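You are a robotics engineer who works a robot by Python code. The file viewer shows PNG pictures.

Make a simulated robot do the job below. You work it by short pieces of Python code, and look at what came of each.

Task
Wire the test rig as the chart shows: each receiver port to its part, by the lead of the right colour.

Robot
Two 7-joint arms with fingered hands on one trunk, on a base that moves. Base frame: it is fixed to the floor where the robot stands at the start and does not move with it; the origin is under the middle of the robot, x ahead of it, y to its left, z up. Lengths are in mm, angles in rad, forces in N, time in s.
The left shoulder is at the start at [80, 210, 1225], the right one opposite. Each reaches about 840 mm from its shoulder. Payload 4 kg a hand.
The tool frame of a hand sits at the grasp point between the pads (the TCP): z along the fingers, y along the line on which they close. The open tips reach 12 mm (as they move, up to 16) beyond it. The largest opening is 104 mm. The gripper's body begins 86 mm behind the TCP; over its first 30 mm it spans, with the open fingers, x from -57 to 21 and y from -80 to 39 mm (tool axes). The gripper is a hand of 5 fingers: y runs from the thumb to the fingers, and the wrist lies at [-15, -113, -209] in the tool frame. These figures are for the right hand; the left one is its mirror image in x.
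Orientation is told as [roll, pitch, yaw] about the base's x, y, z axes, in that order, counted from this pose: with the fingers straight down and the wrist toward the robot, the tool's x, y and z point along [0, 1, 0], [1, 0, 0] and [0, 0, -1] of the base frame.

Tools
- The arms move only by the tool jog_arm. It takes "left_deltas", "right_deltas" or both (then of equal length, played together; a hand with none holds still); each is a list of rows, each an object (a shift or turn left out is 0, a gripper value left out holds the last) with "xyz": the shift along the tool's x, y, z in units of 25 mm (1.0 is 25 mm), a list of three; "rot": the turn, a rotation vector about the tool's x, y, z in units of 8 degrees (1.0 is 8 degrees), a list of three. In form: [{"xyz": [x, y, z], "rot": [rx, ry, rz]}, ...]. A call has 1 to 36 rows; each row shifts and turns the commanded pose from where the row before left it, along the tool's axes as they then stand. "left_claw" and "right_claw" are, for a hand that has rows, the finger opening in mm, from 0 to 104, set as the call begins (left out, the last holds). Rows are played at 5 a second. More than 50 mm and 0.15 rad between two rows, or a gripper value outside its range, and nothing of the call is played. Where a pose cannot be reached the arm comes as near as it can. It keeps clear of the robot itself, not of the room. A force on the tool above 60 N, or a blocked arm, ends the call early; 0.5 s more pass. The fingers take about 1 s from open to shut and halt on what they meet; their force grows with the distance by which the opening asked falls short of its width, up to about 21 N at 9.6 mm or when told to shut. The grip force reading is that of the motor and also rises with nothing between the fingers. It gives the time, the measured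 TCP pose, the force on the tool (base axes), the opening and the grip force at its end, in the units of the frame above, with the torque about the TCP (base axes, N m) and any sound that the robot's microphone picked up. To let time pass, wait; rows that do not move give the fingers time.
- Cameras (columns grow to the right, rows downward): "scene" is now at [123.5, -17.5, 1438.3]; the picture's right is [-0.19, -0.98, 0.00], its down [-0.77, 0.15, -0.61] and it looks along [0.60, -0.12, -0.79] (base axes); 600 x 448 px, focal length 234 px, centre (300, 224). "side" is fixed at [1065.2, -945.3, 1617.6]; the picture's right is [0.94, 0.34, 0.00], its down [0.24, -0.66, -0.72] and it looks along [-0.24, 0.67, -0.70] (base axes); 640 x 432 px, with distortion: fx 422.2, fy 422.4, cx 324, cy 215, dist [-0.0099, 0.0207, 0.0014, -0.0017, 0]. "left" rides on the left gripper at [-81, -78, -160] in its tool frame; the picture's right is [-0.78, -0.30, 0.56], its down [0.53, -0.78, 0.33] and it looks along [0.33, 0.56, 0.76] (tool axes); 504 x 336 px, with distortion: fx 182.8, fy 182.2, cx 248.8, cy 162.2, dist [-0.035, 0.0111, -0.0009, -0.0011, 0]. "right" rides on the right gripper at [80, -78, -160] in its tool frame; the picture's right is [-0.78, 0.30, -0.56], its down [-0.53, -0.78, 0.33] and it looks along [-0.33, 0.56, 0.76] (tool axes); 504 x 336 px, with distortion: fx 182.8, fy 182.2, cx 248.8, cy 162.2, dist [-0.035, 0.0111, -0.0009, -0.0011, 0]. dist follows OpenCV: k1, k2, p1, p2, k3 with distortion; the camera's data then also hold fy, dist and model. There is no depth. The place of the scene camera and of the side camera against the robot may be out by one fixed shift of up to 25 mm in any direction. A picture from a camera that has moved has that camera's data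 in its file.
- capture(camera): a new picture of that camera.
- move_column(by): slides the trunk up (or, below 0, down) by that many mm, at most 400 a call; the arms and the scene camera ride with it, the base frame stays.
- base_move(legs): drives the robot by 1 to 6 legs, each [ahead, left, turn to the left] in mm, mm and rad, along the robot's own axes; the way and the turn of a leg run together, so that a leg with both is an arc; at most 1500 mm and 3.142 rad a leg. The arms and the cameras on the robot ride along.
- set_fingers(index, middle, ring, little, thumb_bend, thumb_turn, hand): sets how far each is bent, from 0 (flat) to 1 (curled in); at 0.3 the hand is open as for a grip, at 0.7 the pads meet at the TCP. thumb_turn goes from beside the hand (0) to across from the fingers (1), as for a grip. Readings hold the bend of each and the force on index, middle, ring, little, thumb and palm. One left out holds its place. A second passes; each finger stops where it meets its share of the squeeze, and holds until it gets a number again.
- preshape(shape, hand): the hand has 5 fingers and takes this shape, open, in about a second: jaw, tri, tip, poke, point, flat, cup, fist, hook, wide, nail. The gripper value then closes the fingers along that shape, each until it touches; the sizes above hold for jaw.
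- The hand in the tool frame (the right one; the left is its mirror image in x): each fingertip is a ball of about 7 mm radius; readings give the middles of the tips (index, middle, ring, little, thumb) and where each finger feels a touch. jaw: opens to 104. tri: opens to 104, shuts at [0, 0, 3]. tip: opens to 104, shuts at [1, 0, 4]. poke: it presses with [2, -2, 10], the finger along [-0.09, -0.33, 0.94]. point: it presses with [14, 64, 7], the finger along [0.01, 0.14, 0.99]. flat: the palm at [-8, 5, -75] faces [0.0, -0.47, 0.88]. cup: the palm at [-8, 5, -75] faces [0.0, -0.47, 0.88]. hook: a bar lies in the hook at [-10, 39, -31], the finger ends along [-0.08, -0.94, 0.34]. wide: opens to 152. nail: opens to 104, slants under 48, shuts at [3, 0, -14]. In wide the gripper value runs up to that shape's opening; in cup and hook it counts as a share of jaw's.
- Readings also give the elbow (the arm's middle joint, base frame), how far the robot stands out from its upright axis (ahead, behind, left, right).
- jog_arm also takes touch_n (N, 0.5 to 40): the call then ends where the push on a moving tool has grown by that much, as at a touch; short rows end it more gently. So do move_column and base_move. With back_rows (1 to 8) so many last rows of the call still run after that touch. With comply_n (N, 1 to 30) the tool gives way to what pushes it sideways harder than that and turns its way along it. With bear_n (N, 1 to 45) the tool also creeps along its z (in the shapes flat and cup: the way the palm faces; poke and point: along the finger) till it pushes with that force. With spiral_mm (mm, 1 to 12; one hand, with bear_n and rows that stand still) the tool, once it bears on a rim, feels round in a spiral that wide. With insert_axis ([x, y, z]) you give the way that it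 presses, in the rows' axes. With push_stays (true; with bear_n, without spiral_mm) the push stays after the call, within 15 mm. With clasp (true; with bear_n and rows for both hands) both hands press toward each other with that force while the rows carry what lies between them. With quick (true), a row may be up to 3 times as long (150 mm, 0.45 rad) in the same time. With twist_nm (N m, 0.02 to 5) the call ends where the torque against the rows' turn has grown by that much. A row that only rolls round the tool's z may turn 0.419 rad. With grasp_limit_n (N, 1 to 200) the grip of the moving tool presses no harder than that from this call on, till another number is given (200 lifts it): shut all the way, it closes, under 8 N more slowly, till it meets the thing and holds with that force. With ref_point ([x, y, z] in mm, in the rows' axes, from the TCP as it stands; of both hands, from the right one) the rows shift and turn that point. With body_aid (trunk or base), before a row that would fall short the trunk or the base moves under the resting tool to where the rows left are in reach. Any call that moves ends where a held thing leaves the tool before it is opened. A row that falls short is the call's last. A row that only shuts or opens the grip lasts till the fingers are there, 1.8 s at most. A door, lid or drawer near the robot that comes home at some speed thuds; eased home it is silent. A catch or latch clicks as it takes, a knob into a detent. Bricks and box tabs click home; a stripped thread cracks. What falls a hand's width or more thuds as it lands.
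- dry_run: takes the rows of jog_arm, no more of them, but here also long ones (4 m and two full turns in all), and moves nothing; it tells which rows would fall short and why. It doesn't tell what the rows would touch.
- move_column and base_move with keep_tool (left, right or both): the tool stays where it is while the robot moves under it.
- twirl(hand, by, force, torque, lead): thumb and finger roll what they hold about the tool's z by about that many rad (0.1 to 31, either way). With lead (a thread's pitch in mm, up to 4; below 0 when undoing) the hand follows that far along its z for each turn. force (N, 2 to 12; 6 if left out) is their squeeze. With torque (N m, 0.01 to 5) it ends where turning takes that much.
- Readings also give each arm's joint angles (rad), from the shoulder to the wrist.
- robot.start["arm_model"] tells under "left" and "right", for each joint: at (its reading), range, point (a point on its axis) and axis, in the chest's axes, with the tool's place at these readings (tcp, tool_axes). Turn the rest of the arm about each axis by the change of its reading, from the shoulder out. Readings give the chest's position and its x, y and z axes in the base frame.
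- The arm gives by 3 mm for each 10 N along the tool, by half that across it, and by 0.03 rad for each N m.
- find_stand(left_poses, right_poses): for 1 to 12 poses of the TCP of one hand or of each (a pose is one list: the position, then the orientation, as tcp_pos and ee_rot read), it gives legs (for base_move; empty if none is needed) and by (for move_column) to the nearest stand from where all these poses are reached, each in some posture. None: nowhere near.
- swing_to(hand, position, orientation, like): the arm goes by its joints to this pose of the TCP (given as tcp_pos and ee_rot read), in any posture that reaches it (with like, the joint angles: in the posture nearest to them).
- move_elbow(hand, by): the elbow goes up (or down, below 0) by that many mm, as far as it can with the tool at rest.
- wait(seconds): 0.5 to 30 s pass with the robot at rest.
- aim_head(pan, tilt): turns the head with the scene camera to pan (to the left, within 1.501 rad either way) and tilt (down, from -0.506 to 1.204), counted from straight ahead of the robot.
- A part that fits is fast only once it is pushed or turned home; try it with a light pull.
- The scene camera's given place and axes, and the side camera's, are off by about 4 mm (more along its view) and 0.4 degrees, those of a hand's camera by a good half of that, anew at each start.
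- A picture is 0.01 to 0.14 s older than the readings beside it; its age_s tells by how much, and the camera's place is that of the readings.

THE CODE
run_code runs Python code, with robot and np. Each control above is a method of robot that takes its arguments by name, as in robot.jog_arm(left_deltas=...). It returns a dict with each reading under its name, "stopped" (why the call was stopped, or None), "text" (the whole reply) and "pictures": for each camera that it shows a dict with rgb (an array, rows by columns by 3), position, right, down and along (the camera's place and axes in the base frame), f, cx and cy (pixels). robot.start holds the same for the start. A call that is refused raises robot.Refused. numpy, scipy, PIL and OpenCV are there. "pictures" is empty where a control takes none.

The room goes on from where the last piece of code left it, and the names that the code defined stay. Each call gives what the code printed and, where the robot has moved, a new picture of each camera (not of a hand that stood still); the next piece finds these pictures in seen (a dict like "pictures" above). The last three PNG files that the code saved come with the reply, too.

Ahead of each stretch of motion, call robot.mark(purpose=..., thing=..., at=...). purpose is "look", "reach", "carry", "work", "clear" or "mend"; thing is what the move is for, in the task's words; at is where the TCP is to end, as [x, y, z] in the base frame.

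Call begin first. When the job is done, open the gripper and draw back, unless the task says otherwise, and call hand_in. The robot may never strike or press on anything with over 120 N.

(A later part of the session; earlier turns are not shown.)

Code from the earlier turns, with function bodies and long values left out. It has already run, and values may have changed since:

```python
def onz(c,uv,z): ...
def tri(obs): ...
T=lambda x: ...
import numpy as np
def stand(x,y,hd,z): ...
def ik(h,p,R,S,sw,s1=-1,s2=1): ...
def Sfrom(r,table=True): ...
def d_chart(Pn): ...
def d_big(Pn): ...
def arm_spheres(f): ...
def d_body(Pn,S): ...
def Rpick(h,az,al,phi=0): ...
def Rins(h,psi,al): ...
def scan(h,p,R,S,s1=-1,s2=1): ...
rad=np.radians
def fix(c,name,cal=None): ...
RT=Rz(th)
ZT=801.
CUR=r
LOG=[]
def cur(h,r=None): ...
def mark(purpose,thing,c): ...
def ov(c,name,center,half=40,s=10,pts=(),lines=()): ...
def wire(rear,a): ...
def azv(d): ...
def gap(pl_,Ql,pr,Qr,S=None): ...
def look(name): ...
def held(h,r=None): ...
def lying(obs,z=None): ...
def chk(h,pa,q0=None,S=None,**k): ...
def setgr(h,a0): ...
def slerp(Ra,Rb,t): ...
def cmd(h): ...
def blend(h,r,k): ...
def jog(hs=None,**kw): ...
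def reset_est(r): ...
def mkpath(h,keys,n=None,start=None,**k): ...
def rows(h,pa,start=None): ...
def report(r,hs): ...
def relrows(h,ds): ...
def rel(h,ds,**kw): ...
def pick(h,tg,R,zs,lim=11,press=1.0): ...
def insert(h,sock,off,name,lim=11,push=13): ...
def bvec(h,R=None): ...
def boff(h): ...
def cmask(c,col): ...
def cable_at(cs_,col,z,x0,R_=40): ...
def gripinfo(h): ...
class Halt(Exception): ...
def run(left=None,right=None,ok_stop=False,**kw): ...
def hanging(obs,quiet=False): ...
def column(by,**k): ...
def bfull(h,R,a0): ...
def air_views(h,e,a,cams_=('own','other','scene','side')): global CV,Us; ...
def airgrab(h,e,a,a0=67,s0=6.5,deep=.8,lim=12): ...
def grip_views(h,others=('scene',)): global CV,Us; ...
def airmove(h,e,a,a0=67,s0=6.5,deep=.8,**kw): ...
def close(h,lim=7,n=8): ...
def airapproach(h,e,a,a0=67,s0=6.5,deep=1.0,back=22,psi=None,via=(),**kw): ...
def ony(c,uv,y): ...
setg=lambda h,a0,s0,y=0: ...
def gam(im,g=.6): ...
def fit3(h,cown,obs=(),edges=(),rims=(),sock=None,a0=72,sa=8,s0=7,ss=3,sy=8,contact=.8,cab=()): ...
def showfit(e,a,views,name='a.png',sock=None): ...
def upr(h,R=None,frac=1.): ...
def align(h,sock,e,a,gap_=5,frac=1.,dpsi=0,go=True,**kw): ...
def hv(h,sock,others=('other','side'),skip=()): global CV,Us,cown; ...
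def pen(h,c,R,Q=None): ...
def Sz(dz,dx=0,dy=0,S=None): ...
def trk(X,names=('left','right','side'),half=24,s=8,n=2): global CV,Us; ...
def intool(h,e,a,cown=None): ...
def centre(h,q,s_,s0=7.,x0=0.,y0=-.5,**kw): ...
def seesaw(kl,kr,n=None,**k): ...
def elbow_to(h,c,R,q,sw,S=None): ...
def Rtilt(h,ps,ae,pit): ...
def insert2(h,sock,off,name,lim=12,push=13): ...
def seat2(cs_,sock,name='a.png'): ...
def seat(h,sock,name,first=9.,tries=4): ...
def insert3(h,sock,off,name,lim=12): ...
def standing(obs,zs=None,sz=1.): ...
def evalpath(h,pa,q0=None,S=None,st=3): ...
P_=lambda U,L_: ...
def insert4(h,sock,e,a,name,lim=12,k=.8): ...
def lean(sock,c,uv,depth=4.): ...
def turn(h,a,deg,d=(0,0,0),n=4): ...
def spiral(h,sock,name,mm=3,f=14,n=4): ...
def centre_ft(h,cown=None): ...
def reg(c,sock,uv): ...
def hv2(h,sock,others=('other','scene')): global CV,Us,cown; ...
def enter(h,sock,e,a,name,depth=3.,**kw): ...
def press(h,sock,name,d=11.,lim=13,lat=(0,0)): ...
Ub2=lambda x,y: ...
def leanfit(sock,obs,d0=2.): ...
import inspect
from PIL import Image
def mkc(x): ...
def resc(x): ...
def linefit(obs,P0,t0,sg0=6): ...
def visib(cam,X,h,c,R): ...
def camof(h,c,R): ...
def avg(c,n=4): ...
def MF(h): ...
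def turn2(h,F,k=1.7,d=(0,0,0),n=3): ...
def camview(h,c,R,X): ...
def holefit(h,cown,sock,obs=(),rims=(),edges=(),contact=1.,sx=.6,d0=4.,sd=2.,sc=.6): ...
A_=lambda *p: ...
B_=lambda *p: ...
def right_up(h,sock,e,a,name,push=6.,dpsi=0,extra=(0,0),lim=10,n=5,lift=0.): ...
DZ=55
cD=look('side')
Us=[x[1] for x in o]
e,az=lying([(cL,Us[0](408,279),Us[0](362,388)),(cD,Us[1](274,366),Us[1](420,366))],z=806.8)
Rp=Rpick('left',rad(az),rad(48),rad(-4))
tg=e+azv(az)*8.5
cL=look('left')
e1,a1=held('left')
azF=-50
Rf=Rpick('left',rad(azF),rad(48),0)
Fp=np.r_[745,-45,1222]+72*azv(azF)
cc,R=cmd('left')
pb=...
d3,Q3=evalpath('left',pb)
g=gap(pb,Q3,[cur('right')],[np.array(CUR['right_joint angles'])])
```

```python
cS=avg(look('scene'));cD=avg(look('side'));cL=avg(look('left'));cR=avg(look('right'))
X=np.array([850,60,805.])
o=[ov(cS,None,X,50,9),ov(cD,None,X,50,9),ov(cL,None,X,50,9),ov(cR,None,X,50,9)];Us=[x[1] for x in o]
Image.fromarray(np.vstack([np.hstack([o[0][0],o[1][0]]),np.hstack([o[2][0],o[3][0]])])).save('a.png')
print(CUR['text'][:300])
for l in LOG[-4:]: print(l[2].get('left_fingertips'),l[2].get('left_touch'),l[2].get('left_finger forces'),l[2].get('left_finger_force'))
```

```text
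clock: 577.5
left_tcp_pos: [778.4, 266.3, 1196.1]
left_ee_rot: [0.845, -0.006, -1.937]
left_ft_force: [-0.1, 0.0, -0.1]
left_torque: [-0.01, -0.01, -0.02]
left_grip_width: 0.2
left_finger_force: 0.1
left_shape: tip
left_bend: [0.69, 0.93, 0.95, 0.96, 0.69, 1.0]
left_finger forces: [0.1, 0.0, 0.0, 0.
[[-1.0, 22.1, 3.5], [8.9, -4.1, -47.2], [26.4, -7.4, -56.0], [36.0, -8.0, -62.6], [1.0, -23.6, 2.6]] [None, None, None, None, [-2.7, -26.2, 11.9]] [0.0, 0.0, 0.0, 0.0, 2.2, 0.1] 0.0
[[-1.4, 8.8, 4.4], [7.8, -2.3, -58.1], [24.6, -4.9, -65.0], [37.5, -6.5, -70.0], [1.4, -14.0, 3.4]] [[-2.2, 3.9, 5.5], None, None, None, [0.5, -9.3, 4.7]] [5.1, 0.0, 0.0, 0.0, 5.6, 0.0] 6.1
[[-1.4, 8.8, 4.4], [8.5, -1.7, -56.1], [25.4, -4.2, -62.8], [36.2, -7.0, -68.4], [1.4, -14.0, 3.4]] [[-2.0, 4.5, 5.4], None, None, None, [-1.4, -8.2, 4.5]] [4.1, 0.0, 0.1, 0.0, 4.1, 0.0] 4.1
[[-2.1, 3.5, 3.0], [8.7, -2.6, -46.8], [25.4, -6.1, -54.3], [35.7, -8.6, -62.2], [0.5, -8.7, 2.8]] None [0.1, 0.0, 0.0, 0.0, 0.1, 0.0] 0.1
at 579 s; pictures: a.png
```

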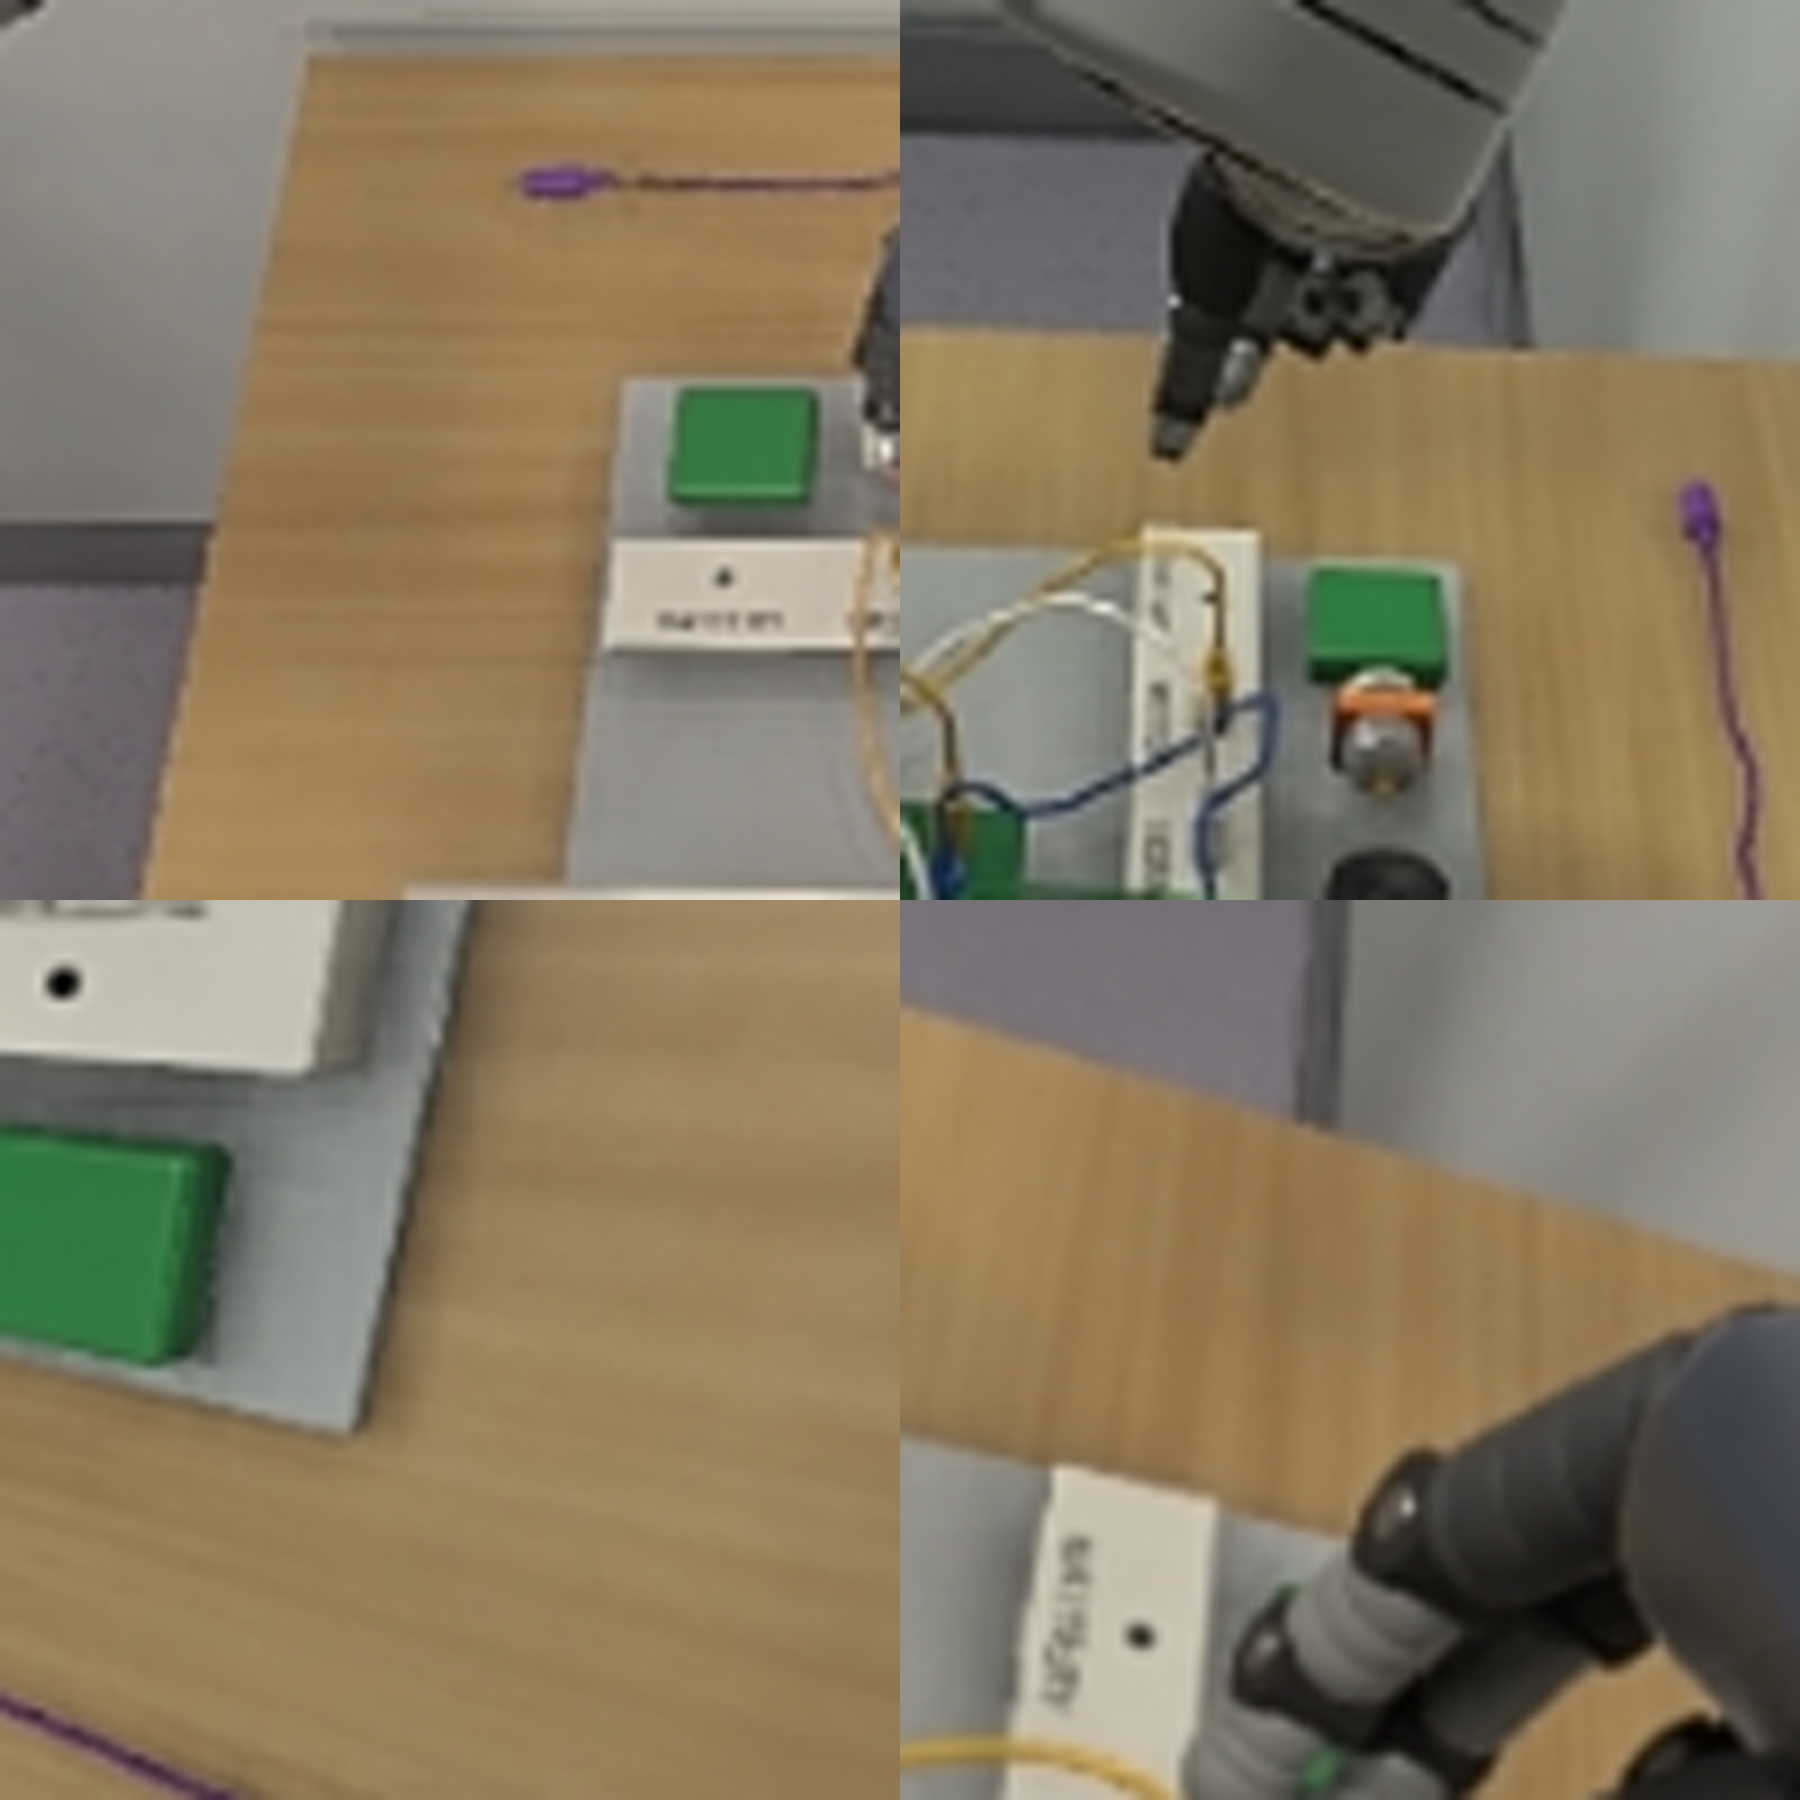

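```python
cS=avg(look('scene'));cD=avg(look('side'));cL=avg(look('left'));cR=avg(look('right'))
Image.fromarray(cS['rgb']).resize((1800,1344),Image.LANCZOS).save('a.png')
im=Image.new('RGB',(2016,1500));im.paste(Image.fromarray(cL['rgb']).resize((1008,672),Image.LANCZOS),(0,0));im.paste(Image.fromarray(cR['rgb']).resize((1008,672),Image.LANCZOS),(1008,0));im.paste(Image.fromarray(cD['rgb']).resize((1216,820),Image.LANCZOS),(0,676));im.save('b.png')
```

```text
at 579 s; pictures: a.png
```

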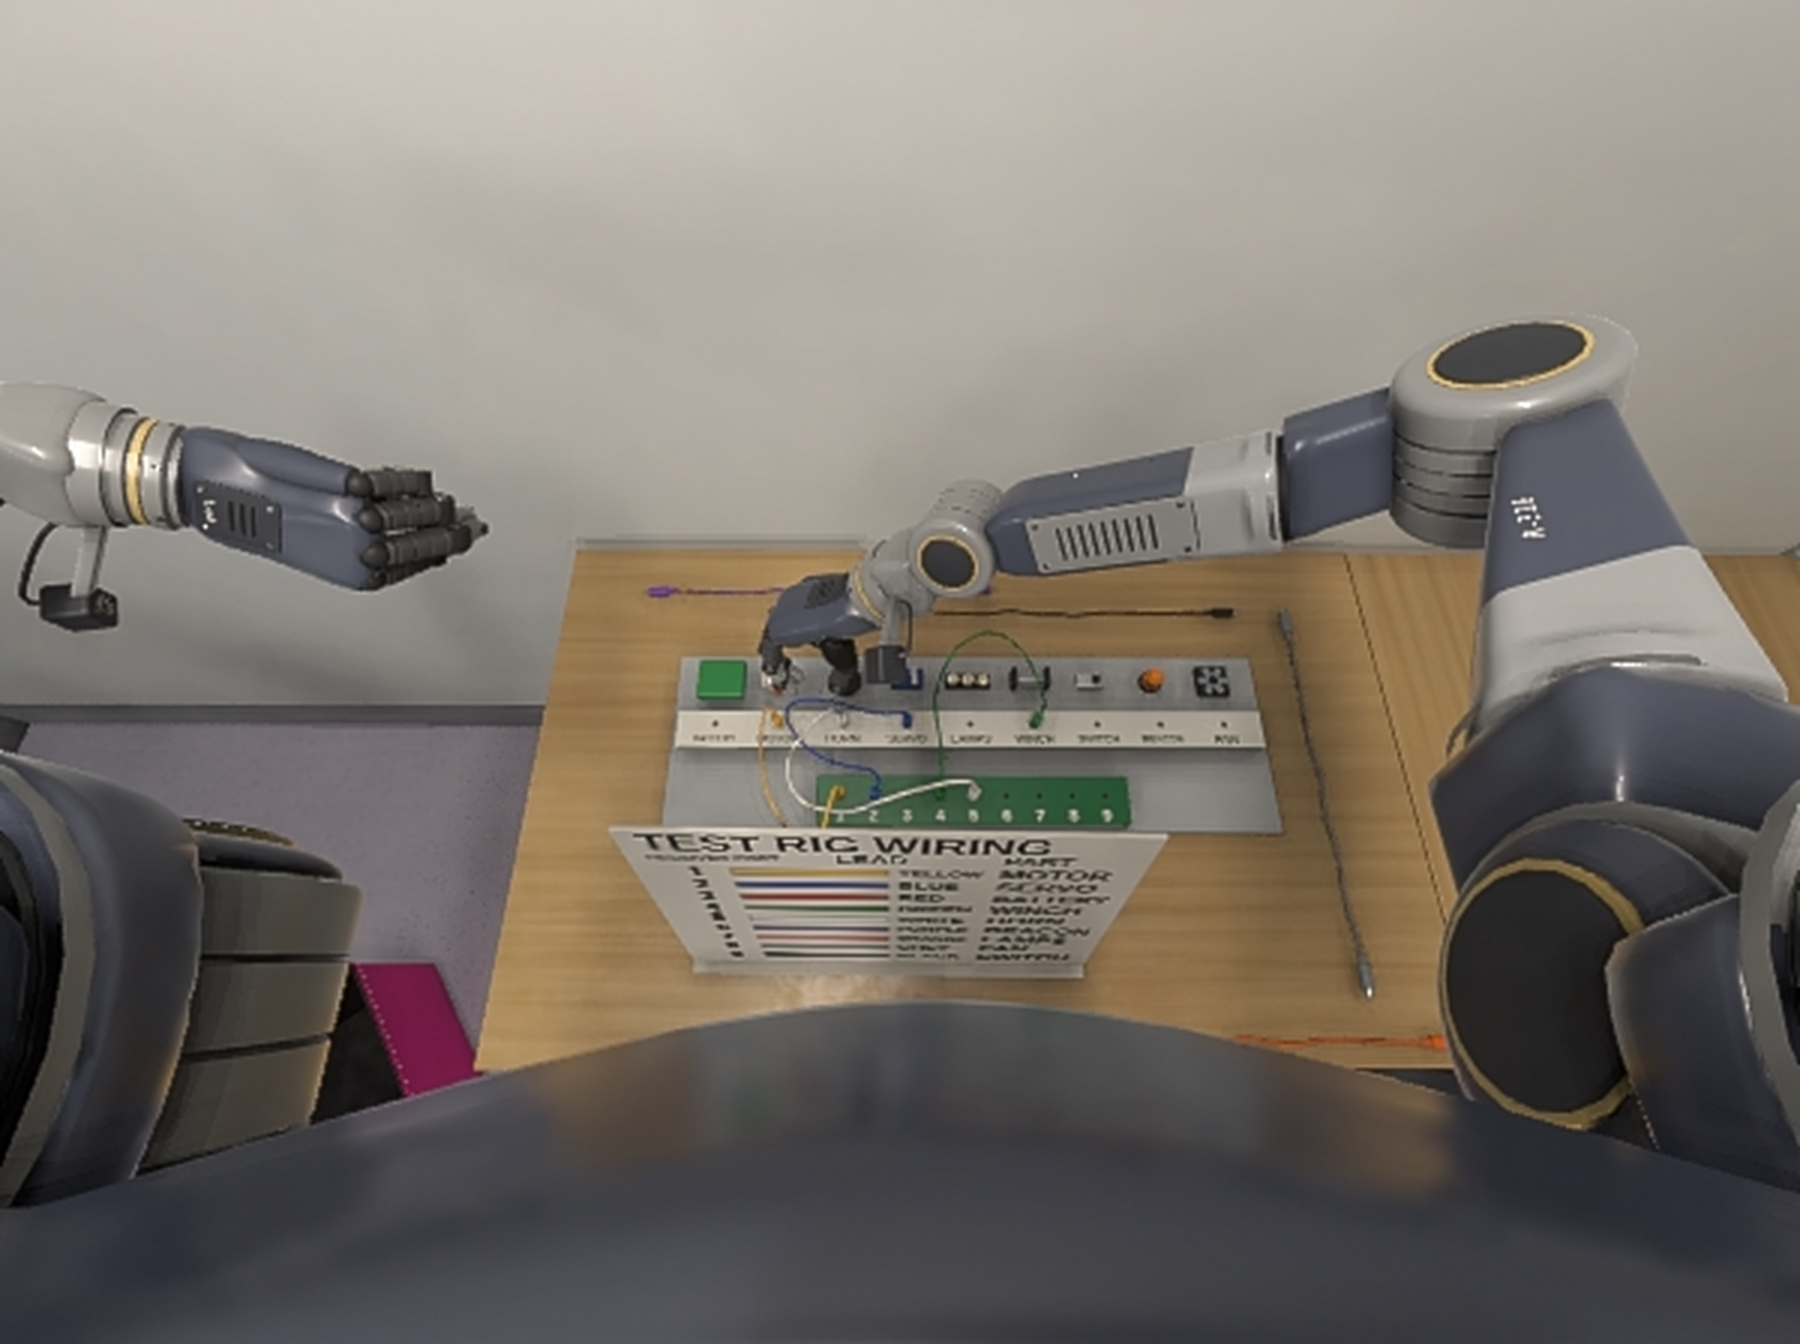

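```python
im=Image.new('RGB',(2000,1500));im.paste(Image.fromarray(cL['rgb']).resize((1000,667),Image.LANCZOS),(0,0));im.paste(Image.fromarray(cR['rgb']).resize((1000,667),Image.LANCZOS),(1000,0));im.paste(Image.fromarray(cD['rgb']).resize((1216,820),Image.LANCZOS),(0,676));im.save('b.png')
st=robot.start['pictures'];print({k:v['rgb'].shape for k,v in st.items()})
im=Image.new('RGB',(2000,1500));im.paste(Image.fromarray(st['scene']['rgb']).resize((1000,747),Image.LANCZOS),(0,0));im.paste(Image.fromarray(st['side']['rgb']).resize((1000,675),Image.LANCZOS),(1000,0))
im.paste(Image.fromarray(st['left']['rgb']).resize((1000,667),Image.LANCZOS),(0,760));im.paste(Image.fromarray(st['right']['rgb']).resize((1000,667),Image.LANCZOS),(1000,760));im.save('c.png')
print(robot.start['text'][:3000]);print(CUR['text'][-500:])
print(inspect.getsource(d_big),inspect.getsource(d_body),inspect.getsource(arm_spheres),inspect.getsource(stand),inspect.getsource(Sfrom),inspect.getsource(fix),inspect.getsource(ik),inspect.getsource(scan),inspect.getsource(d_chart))
```

```text
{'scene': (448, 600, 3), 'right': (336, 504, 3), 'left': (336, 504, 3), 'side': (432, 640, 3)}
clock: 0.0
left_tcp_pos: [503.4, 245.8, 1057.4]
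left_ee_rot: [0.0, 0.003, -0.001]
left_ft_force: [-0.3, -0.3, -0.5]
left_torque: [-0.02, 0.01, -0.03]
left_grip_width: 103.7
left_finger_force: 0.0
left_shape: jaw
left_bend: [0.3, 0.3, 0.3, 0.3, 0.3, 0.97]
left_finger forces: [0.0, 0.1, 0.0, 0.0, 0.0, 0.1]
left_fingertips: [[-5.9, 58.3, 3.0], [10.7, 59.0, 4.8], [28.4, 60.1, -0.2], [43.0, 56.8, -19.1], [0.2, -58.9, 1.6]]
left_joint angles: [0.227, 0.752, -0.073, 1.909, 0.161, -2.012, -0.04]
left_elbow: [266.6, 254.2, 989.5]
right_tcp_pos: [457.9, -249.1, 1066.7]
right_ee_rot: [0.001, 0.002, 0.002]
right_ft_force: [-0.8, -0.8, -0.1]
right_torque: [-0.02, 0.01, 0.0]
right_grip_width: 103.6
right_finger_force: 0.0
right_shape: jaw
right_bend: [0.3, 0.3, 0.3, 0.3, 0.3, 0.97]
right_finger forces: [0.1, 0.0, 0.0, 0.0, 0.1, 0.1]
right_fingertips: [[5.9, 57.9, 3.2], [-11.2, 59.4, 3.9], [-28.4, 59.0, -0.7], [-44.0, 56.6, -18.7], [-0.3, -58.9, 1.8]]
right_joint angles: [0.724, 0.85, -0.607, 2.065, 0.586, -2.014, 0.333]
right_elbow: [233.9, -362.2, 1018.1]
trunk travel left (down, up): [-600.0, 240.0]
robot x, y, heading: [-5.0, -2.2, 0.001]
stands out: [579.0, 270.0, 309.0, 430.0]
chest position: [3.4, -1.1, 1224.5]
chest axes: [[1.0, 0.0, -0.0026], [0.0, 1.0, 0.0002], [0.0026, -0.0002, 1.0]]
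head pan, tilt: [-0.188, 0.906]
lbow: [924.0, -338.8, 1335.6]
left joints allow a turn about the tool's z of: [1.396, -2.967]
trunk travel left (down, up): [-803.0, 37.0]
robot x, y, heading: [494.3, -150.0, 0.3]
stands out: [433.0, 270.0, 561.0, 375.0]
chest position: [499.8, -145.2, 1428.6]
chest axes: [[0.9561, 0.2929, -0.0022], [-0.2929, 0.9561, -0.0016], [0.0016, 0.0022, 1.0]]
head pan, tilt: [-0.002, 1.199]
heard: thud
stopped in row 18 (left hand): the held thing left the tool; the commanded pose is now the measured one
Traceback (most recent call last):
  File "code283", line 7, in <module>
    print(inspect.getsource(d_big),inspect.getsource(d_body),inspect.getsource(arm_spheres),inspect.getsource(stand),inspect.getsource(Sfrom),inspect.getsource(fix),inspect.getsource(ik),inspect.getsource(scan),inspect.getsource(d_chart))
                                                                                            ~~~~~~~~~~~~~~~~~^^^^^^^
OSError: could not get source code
at 579 s; pictures: b.png, c.png
```

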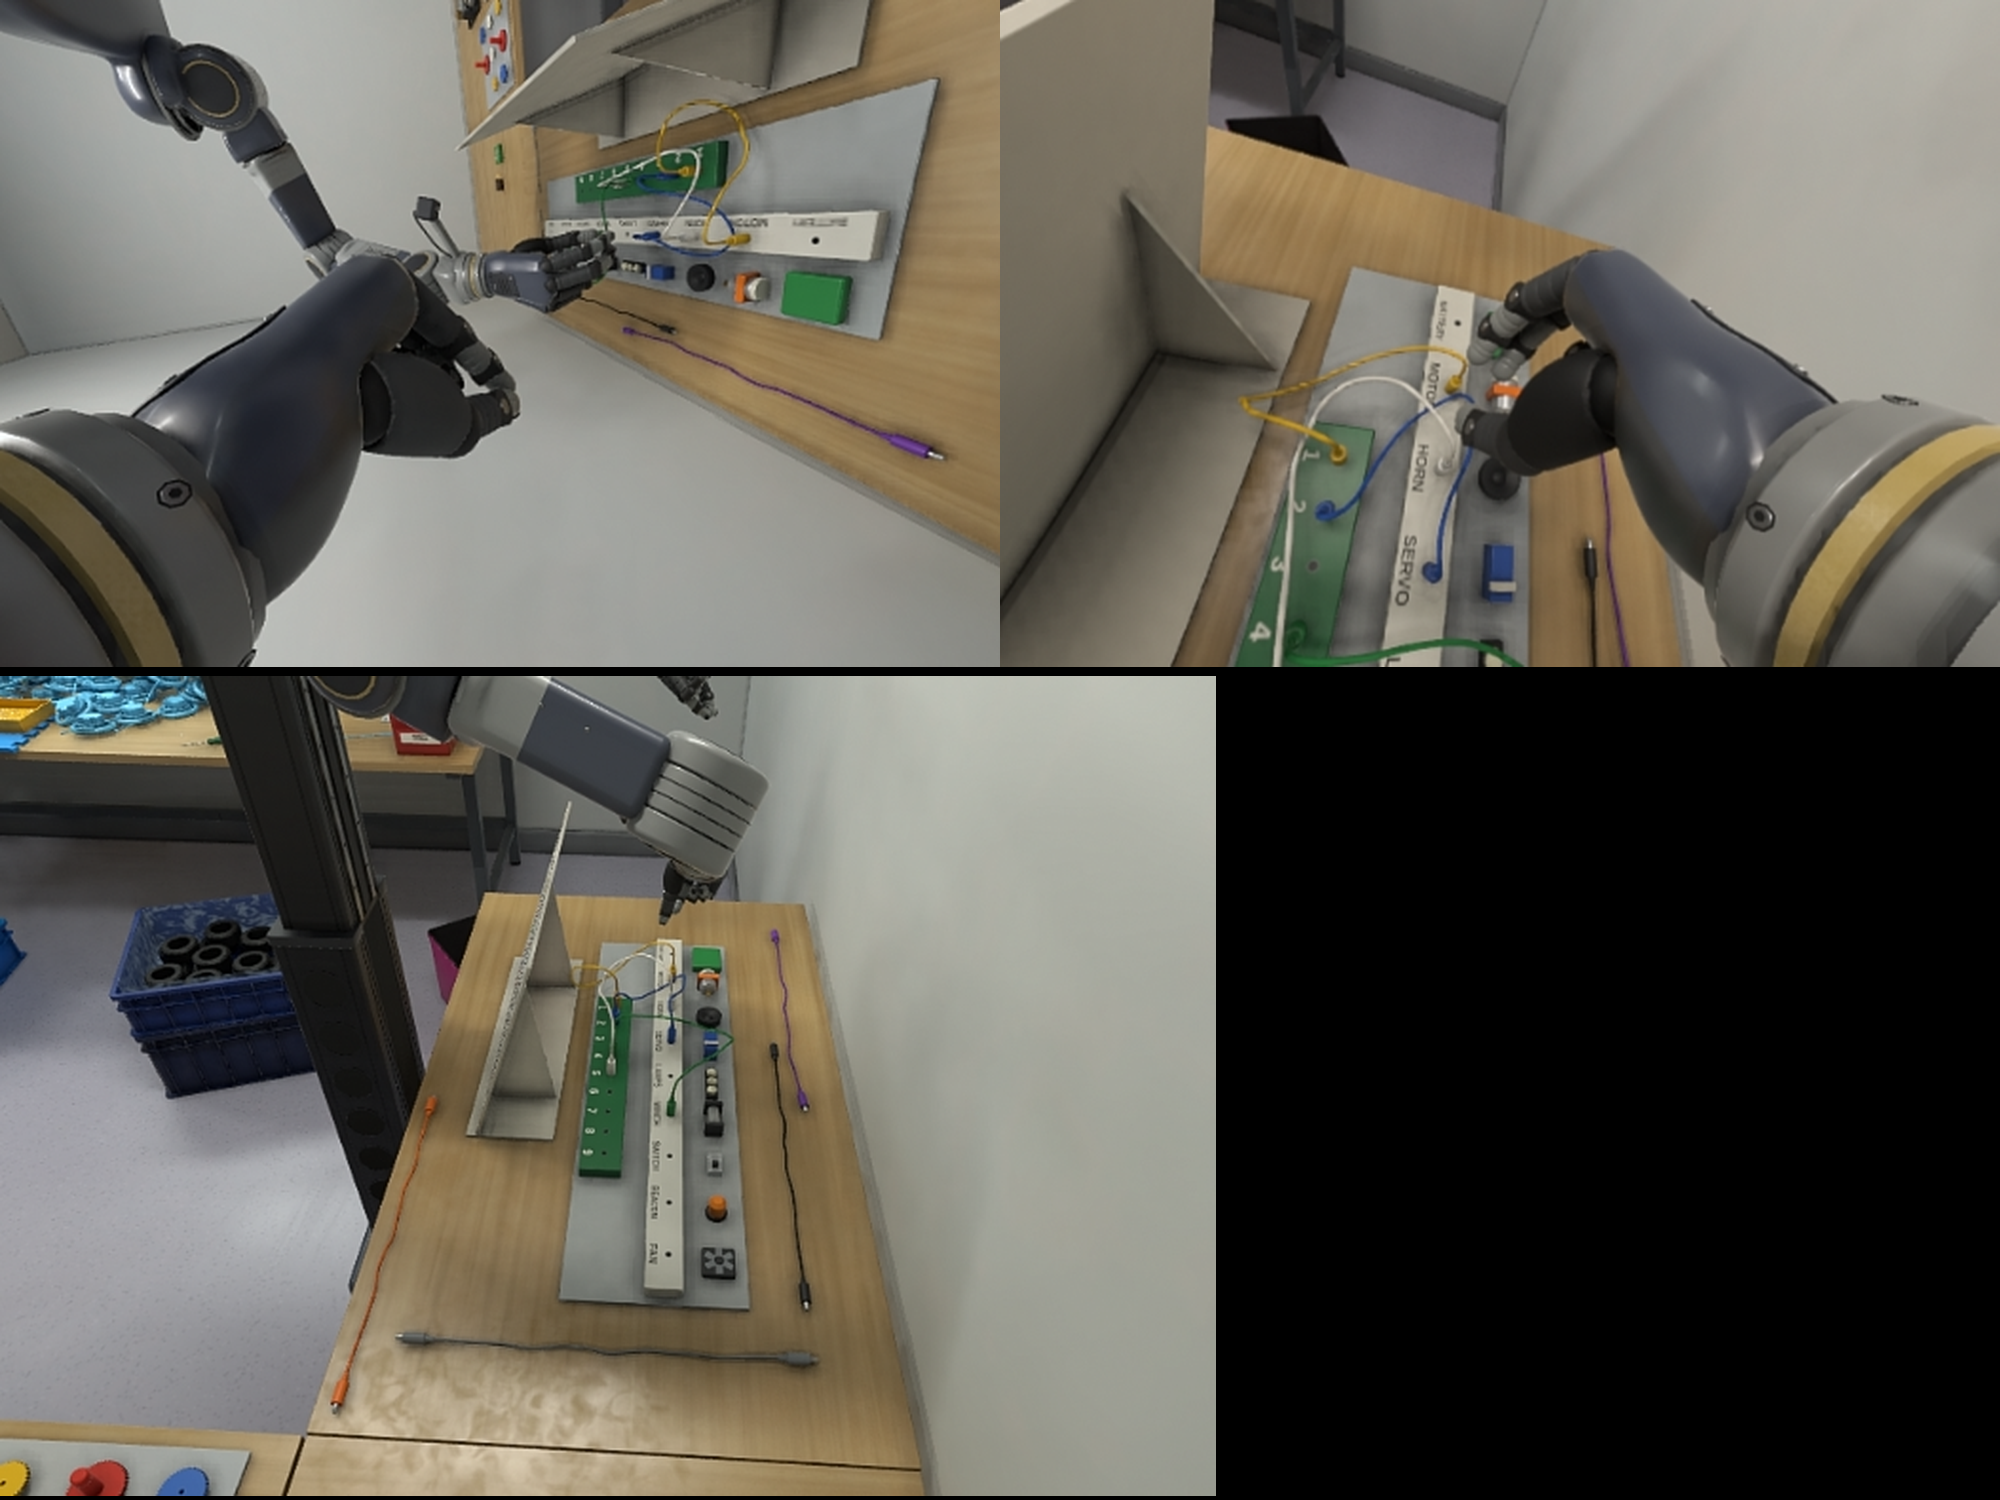

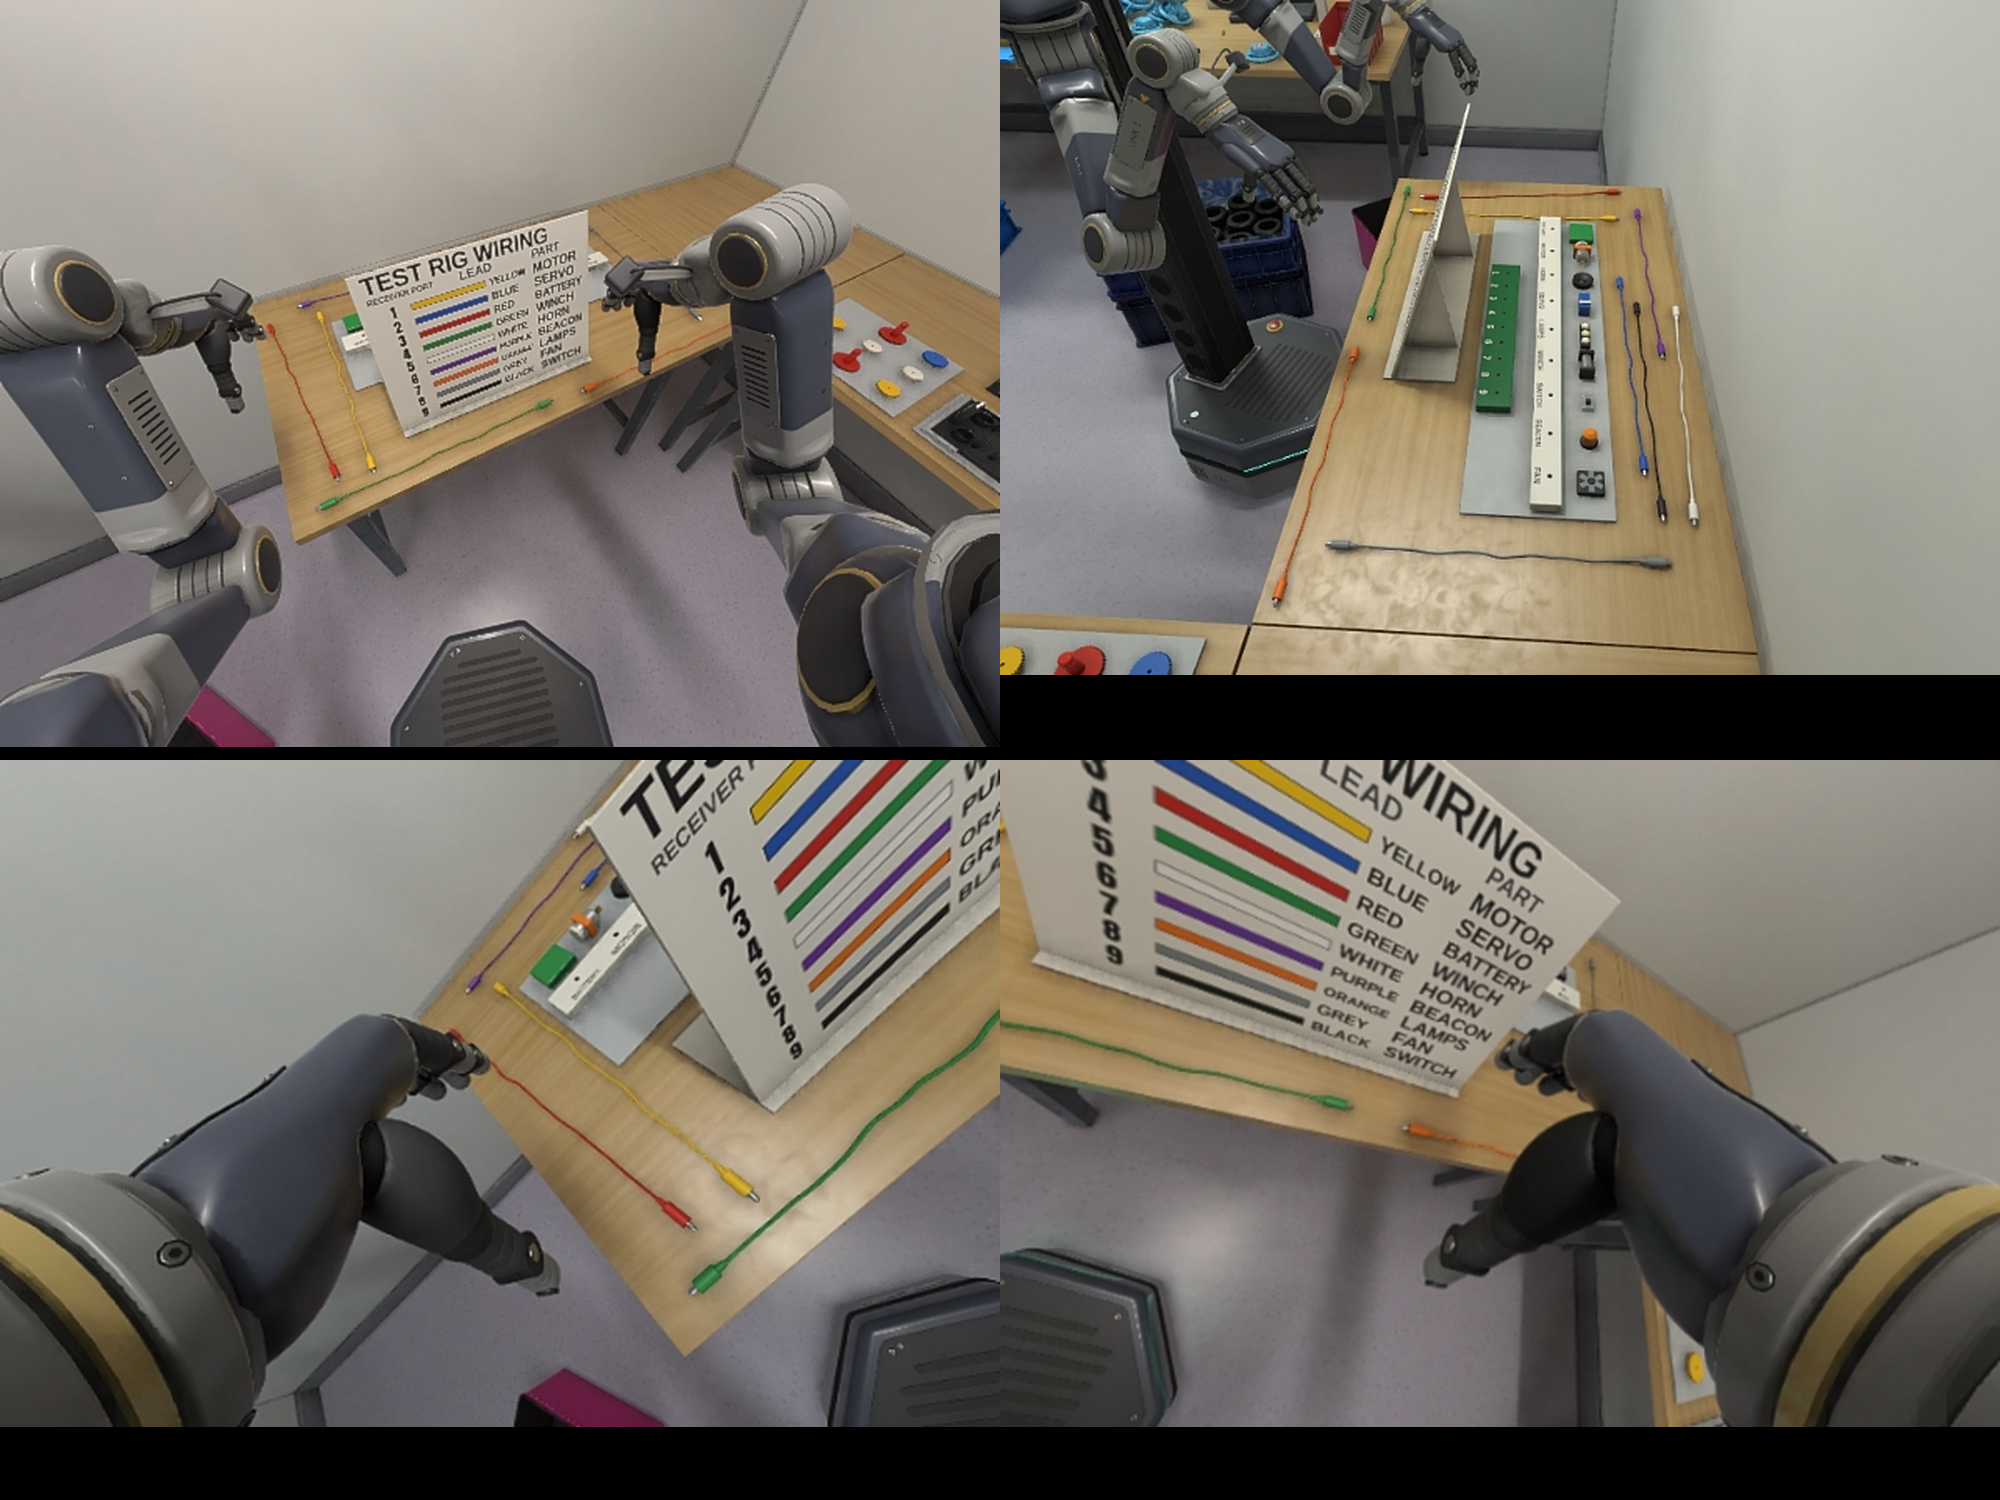

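```python
s0_={k:v for k,v in st.items()}
def fl(c,uv,z=0): return T(onz(c,uv,z)).round()
k1=600/1000;k2=640/1000;k3=504/1000
print('leg foot L',fl(s0_['scene'],(400*k1,573*k1)),'R',fl(s0_['scene'],(622*k1,452*k1)))
print('leg foot L (right cam)',fl(s0_['right'],(92*k3,(1122-760)*k3)))
print('base outline start',[RT@fl(s0_['scene'],(x*k1,y*k1),z) for z in(250,) for x,y in[(450,630),(525,620),(595,675),(392,725)]])
# bin rim
X,er=tri([(cD,(428/1.9,(928-676)/1.9)),(cS,(403/3,1095/3))]);print('bin rim near corner',T(X).round(),er)
for z in (280,320,360):
  print(z,'side',[fl(cD,(x/1.9,(y-676)/1.9),z).tolist() for x,y in[(428,928),(474,915)]],'scene',[fl(cS,(x/3,y/3),z).tolist() for x,y in[(352,965),(403,1095)]],'right',[fl(cR,((x-1000)*k3,y*k3),z).tolist() for x,y in[(1226,122),(1318,116),(1346,163)]],'left0',[fl(s0_['left'],(x*k3,(y-760)*k3),z).tolist() for x,y in[(520,1398),(585,1425)]])
print('bin floor corners',fl(cS,(437/3,963/3)),fl(s0_['left'],(562*k3,(1369-760)*k3)))
print('crate floor',[fl(cD,(x/1.9,(y-676)/1.9)).tolist() for x,y in[(168,1098),(310,1072)]],'crate top',[fl(cD,(x/1.9,(y-676)/1.9),400).tolist() for x,y in[(110,998),(138,910),(270,897)]])
print('far table leg',fl(cD,(515/1.9,(863-676)/1.9)),fl(cD,(483/1.9,(900-676)/1.9)),'room corner',fl(cD,(735/1.9,(860-676)/1.9)),'wall base',fl(cS,(300/3,722/3)))
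print('start pos in T',T(np.array([0,0,0.])),'now',T(np.r_[CUR['robot x, y, heading'][:2],0]))
```

```text
leg foot L [511. 118.   0.] R [ 521. -822.    0.]
leg foot L (right cam) [541.  98.   0.]
base outline start [array([240.25,  90.02, 250.  ]), array([ 225.36, -103.47,  250.  ]), array([  83.61, -243.23,  250.  ]), array([ 84.59, 239.52, 250.  ])]
bin rim near corner [315. 301. 631.] [60.8, 60.8]
280 side [[85.0, 798.0, 280.0], [209.0, 878.0, 280.0]] scene [[511.0, 679.0, 280.0], [312.0, 537.0, 280.0]] right [[96.0, 795.0, 280.0], [318.0, 964.0, 280.0], [461.0, 772.0, 280.0]] left0 [[508.0, 691.0, 280.0], [395.0, 575.0, 280.0]]
320 side [[105.0, 739.0, 320.0], [225.0, 816.0, 320.0]] scene [[512.0, 650.0, 320.0], [319.0, 513.0, 320.0]] right [[124.0, 747.0, 320.0], [337.0, 908.0, 320.0], [473.0, 725.0, 320.0]] left0 [[506.0, 663.0, 320.0], [398.0, 552.0, 320.0]]
360 side [[125.0, 679.0, 360.0], [242.0, 754.0, 360.0]] scene [[513.0, 622.0, 360.0], [326.0, 488.0, 360.0]] right [[153.0, 699.0, 360.0], [355.0, 853.0, 360.0], [485.0, 678.0, 360.0]] left0 [[504.0, 635.0, 360.0], [400.0, 529.0, 360.0]]
bin floor corners [509. 699.   0.] [510. 709.   0.]
crate floor [[-595.0, 316.0, 0.0], [-230.0, 446.0, 0.0]] crate top [[-559.0, 266.0, 400.0], [-682.0, 655.0, 400.0], [-342.0, 747.0, 400.0]]
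far table leg [ 189. 1704.    0.] [ 110. 1418.    0.] room corner [1081. 1791.    0.] wall base [1045. 1158.   -0.]
start pos in T [0. 0. 0.] now [ 430.14 -286.03    0.  ]
at 579 s; pictures: none, as the robot has not moved
```

```python
R_l=Rins('left',rad(80),rad(90));c_l=np.array([760,235,1010.])
cc,R=cmd('left')
pl_=mkpath('left',[(c_l,R_l)],v=30);d2,QL=evalpath('left',pl_);print(d2,len(pl_),QL[-1].round(2),camview('left',c_l,R_l,np.array([850,250,0])))
assert d2['err']<1 and d2['arm']>30 and d2['jm']>.05
mark('look','red lead on the floor',c_l)
r=run(left=pl_)
cL=avg(look('left'))
Image.fromarray(cL['rgb']).resize((1764,1176),Image.LANCZOS).save('a.png')
```

```text
{'j2': 1.54, 'jm': 0.26, 'q6': 1.3, 'arm': 226, 'body': 219, 'hcl': 198, 'err': 0.0, 'dq': 0.11} 12 [ 1.41  1.42 -2.23  0.86 -0.62  1.34  0.88] (array([ 667.67,  297.92, 1173.5 ]), (np.float64(0.5037016899146419), np.float64(0.41963859162027656)))
left c [ 758.5  234.2 1009.9] sw 85 jm 0.37 armcl 237 F [-0.2 -0.5  0.9] w 0.2 ff [0.1, 0.0]
  err {'left': [-1.5, -0.8, -0.1]}
at 583 s; pictures: scene, left, side, a.png
```

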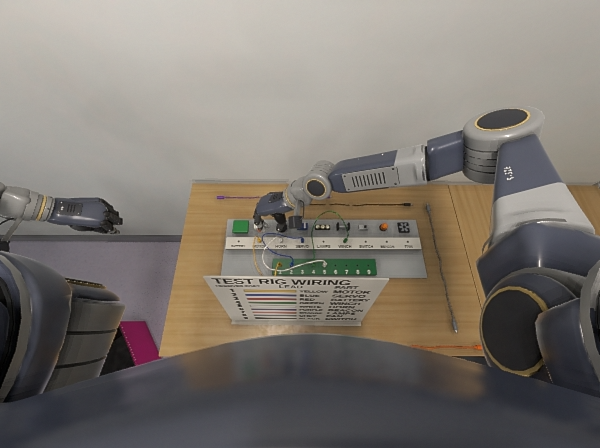

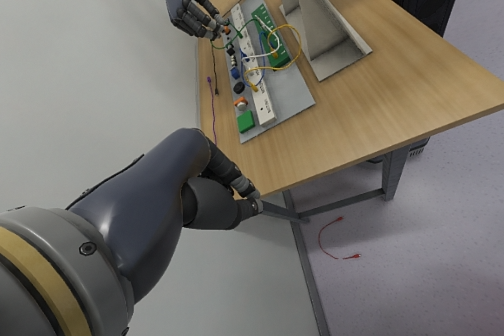

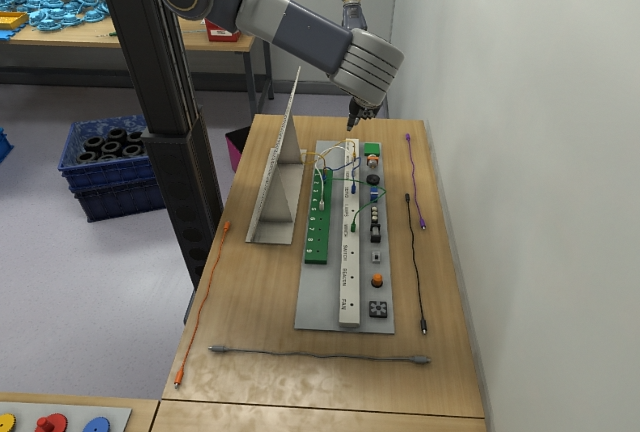

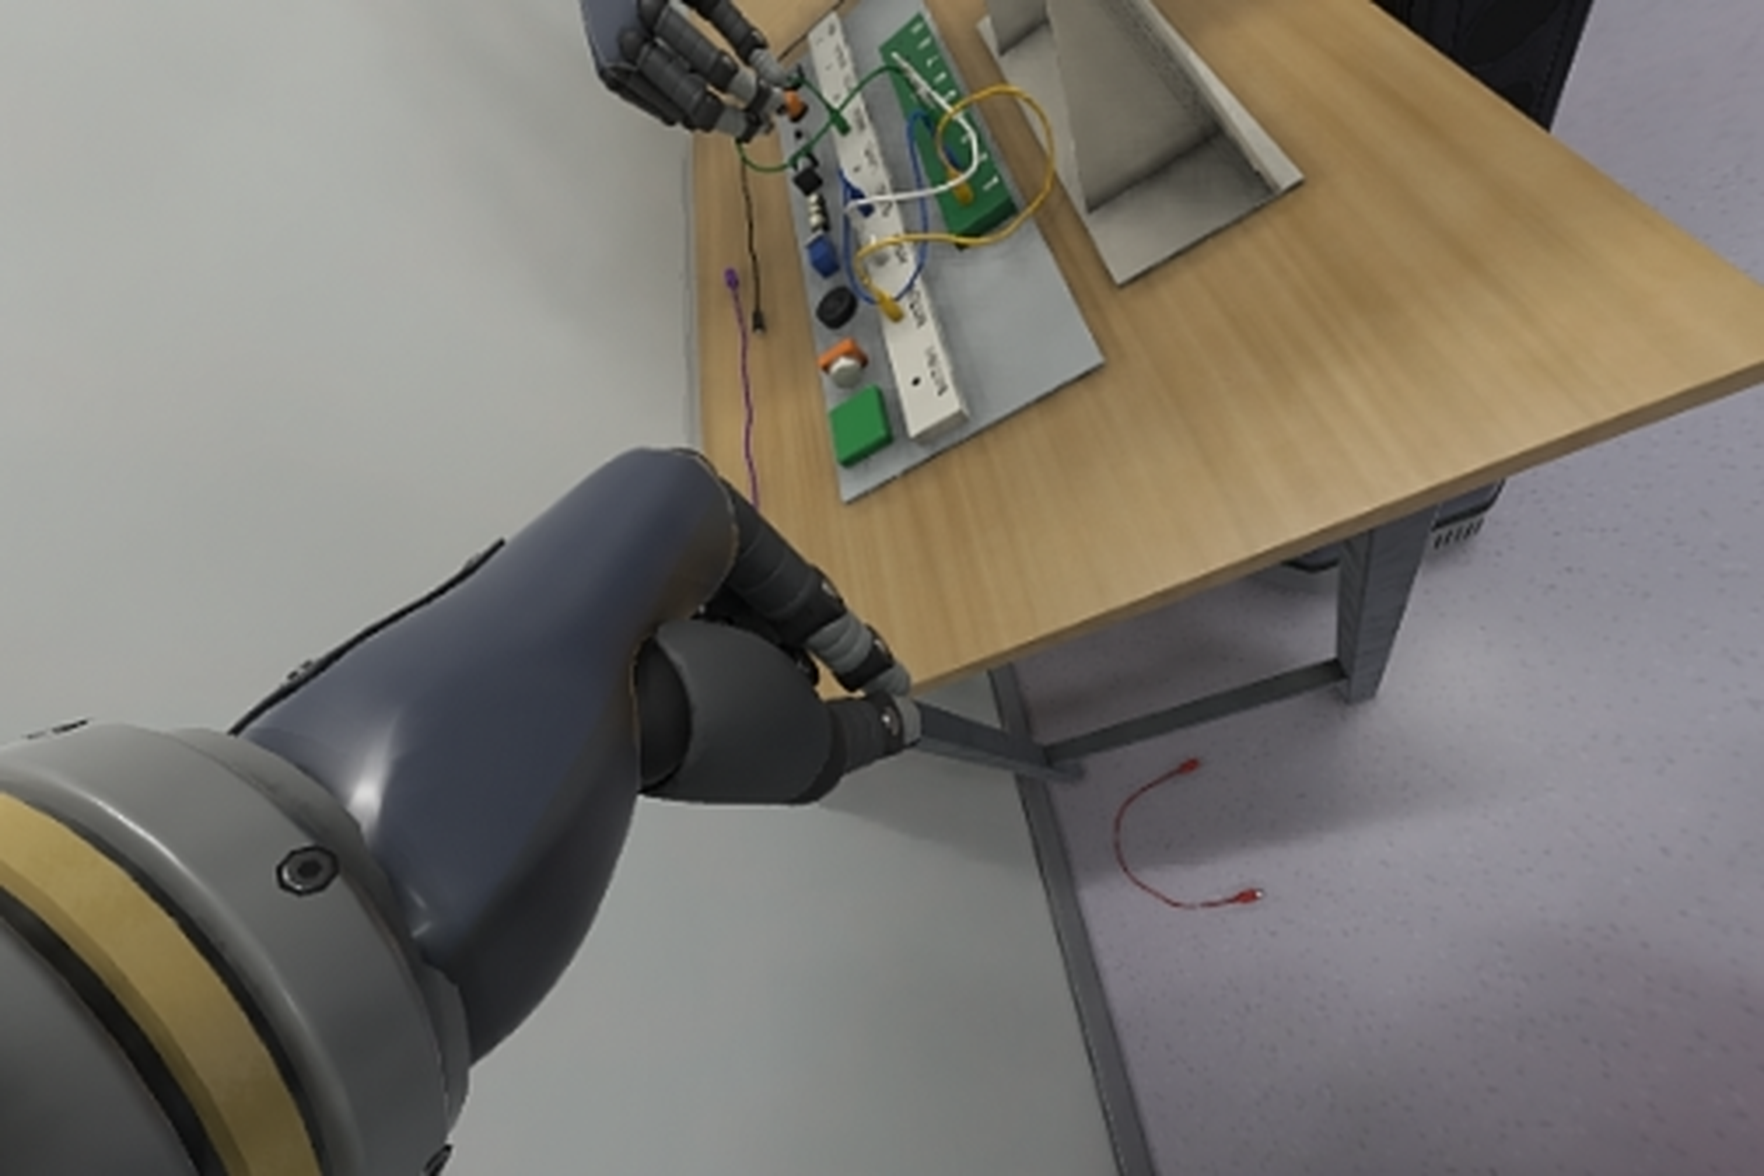

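```python
f_=lambda x,y,z=0:T(onz(cL,((x+.5)/3.5-.5,(y+.5)/3.5-.5),z)).round()
print('plug A',f_(1178,769,6),f_(1198,763,6),'plug B',f_(1236,899,6),f_(1258,894,6))
print('cable',[f_(*p,2).tolist() for p in[(1150,782),(1122,810),(1118,850),(1140,885),(1185,906)]])
print('front foot',f_(1350,702),f_(1375,696),'rear foot',f_(1085,775),'wall base',f_(1150,1150),f_(1062,830))
print('base',f_(1300,575),f_(1470,550),f_(1500,490,250))
CLfloor=cL
```

```text
plug A [822. 154.   6.] [790. 153.   6.] plug B [811. 348.   6.] [780. 347.   6.]
cable [[872.0, 162.0, 2.0], [930.0, 193.0, 2.0], [957.0, 251.0, 2.0], [940.0, 307.0, 2.0], [885.0, 346.0, 2.0]]
front foot [559. 124.   0.] [526. 126.   0.] rear foot [972. 124.   0.] wall base [1043.  638.    0.] [1040.  201.    0.]
base [536. -84.   0.] [328. -33.   0.] [344. -17. 250.]
at 583 s; pictures: none, as the robot has not moved
```

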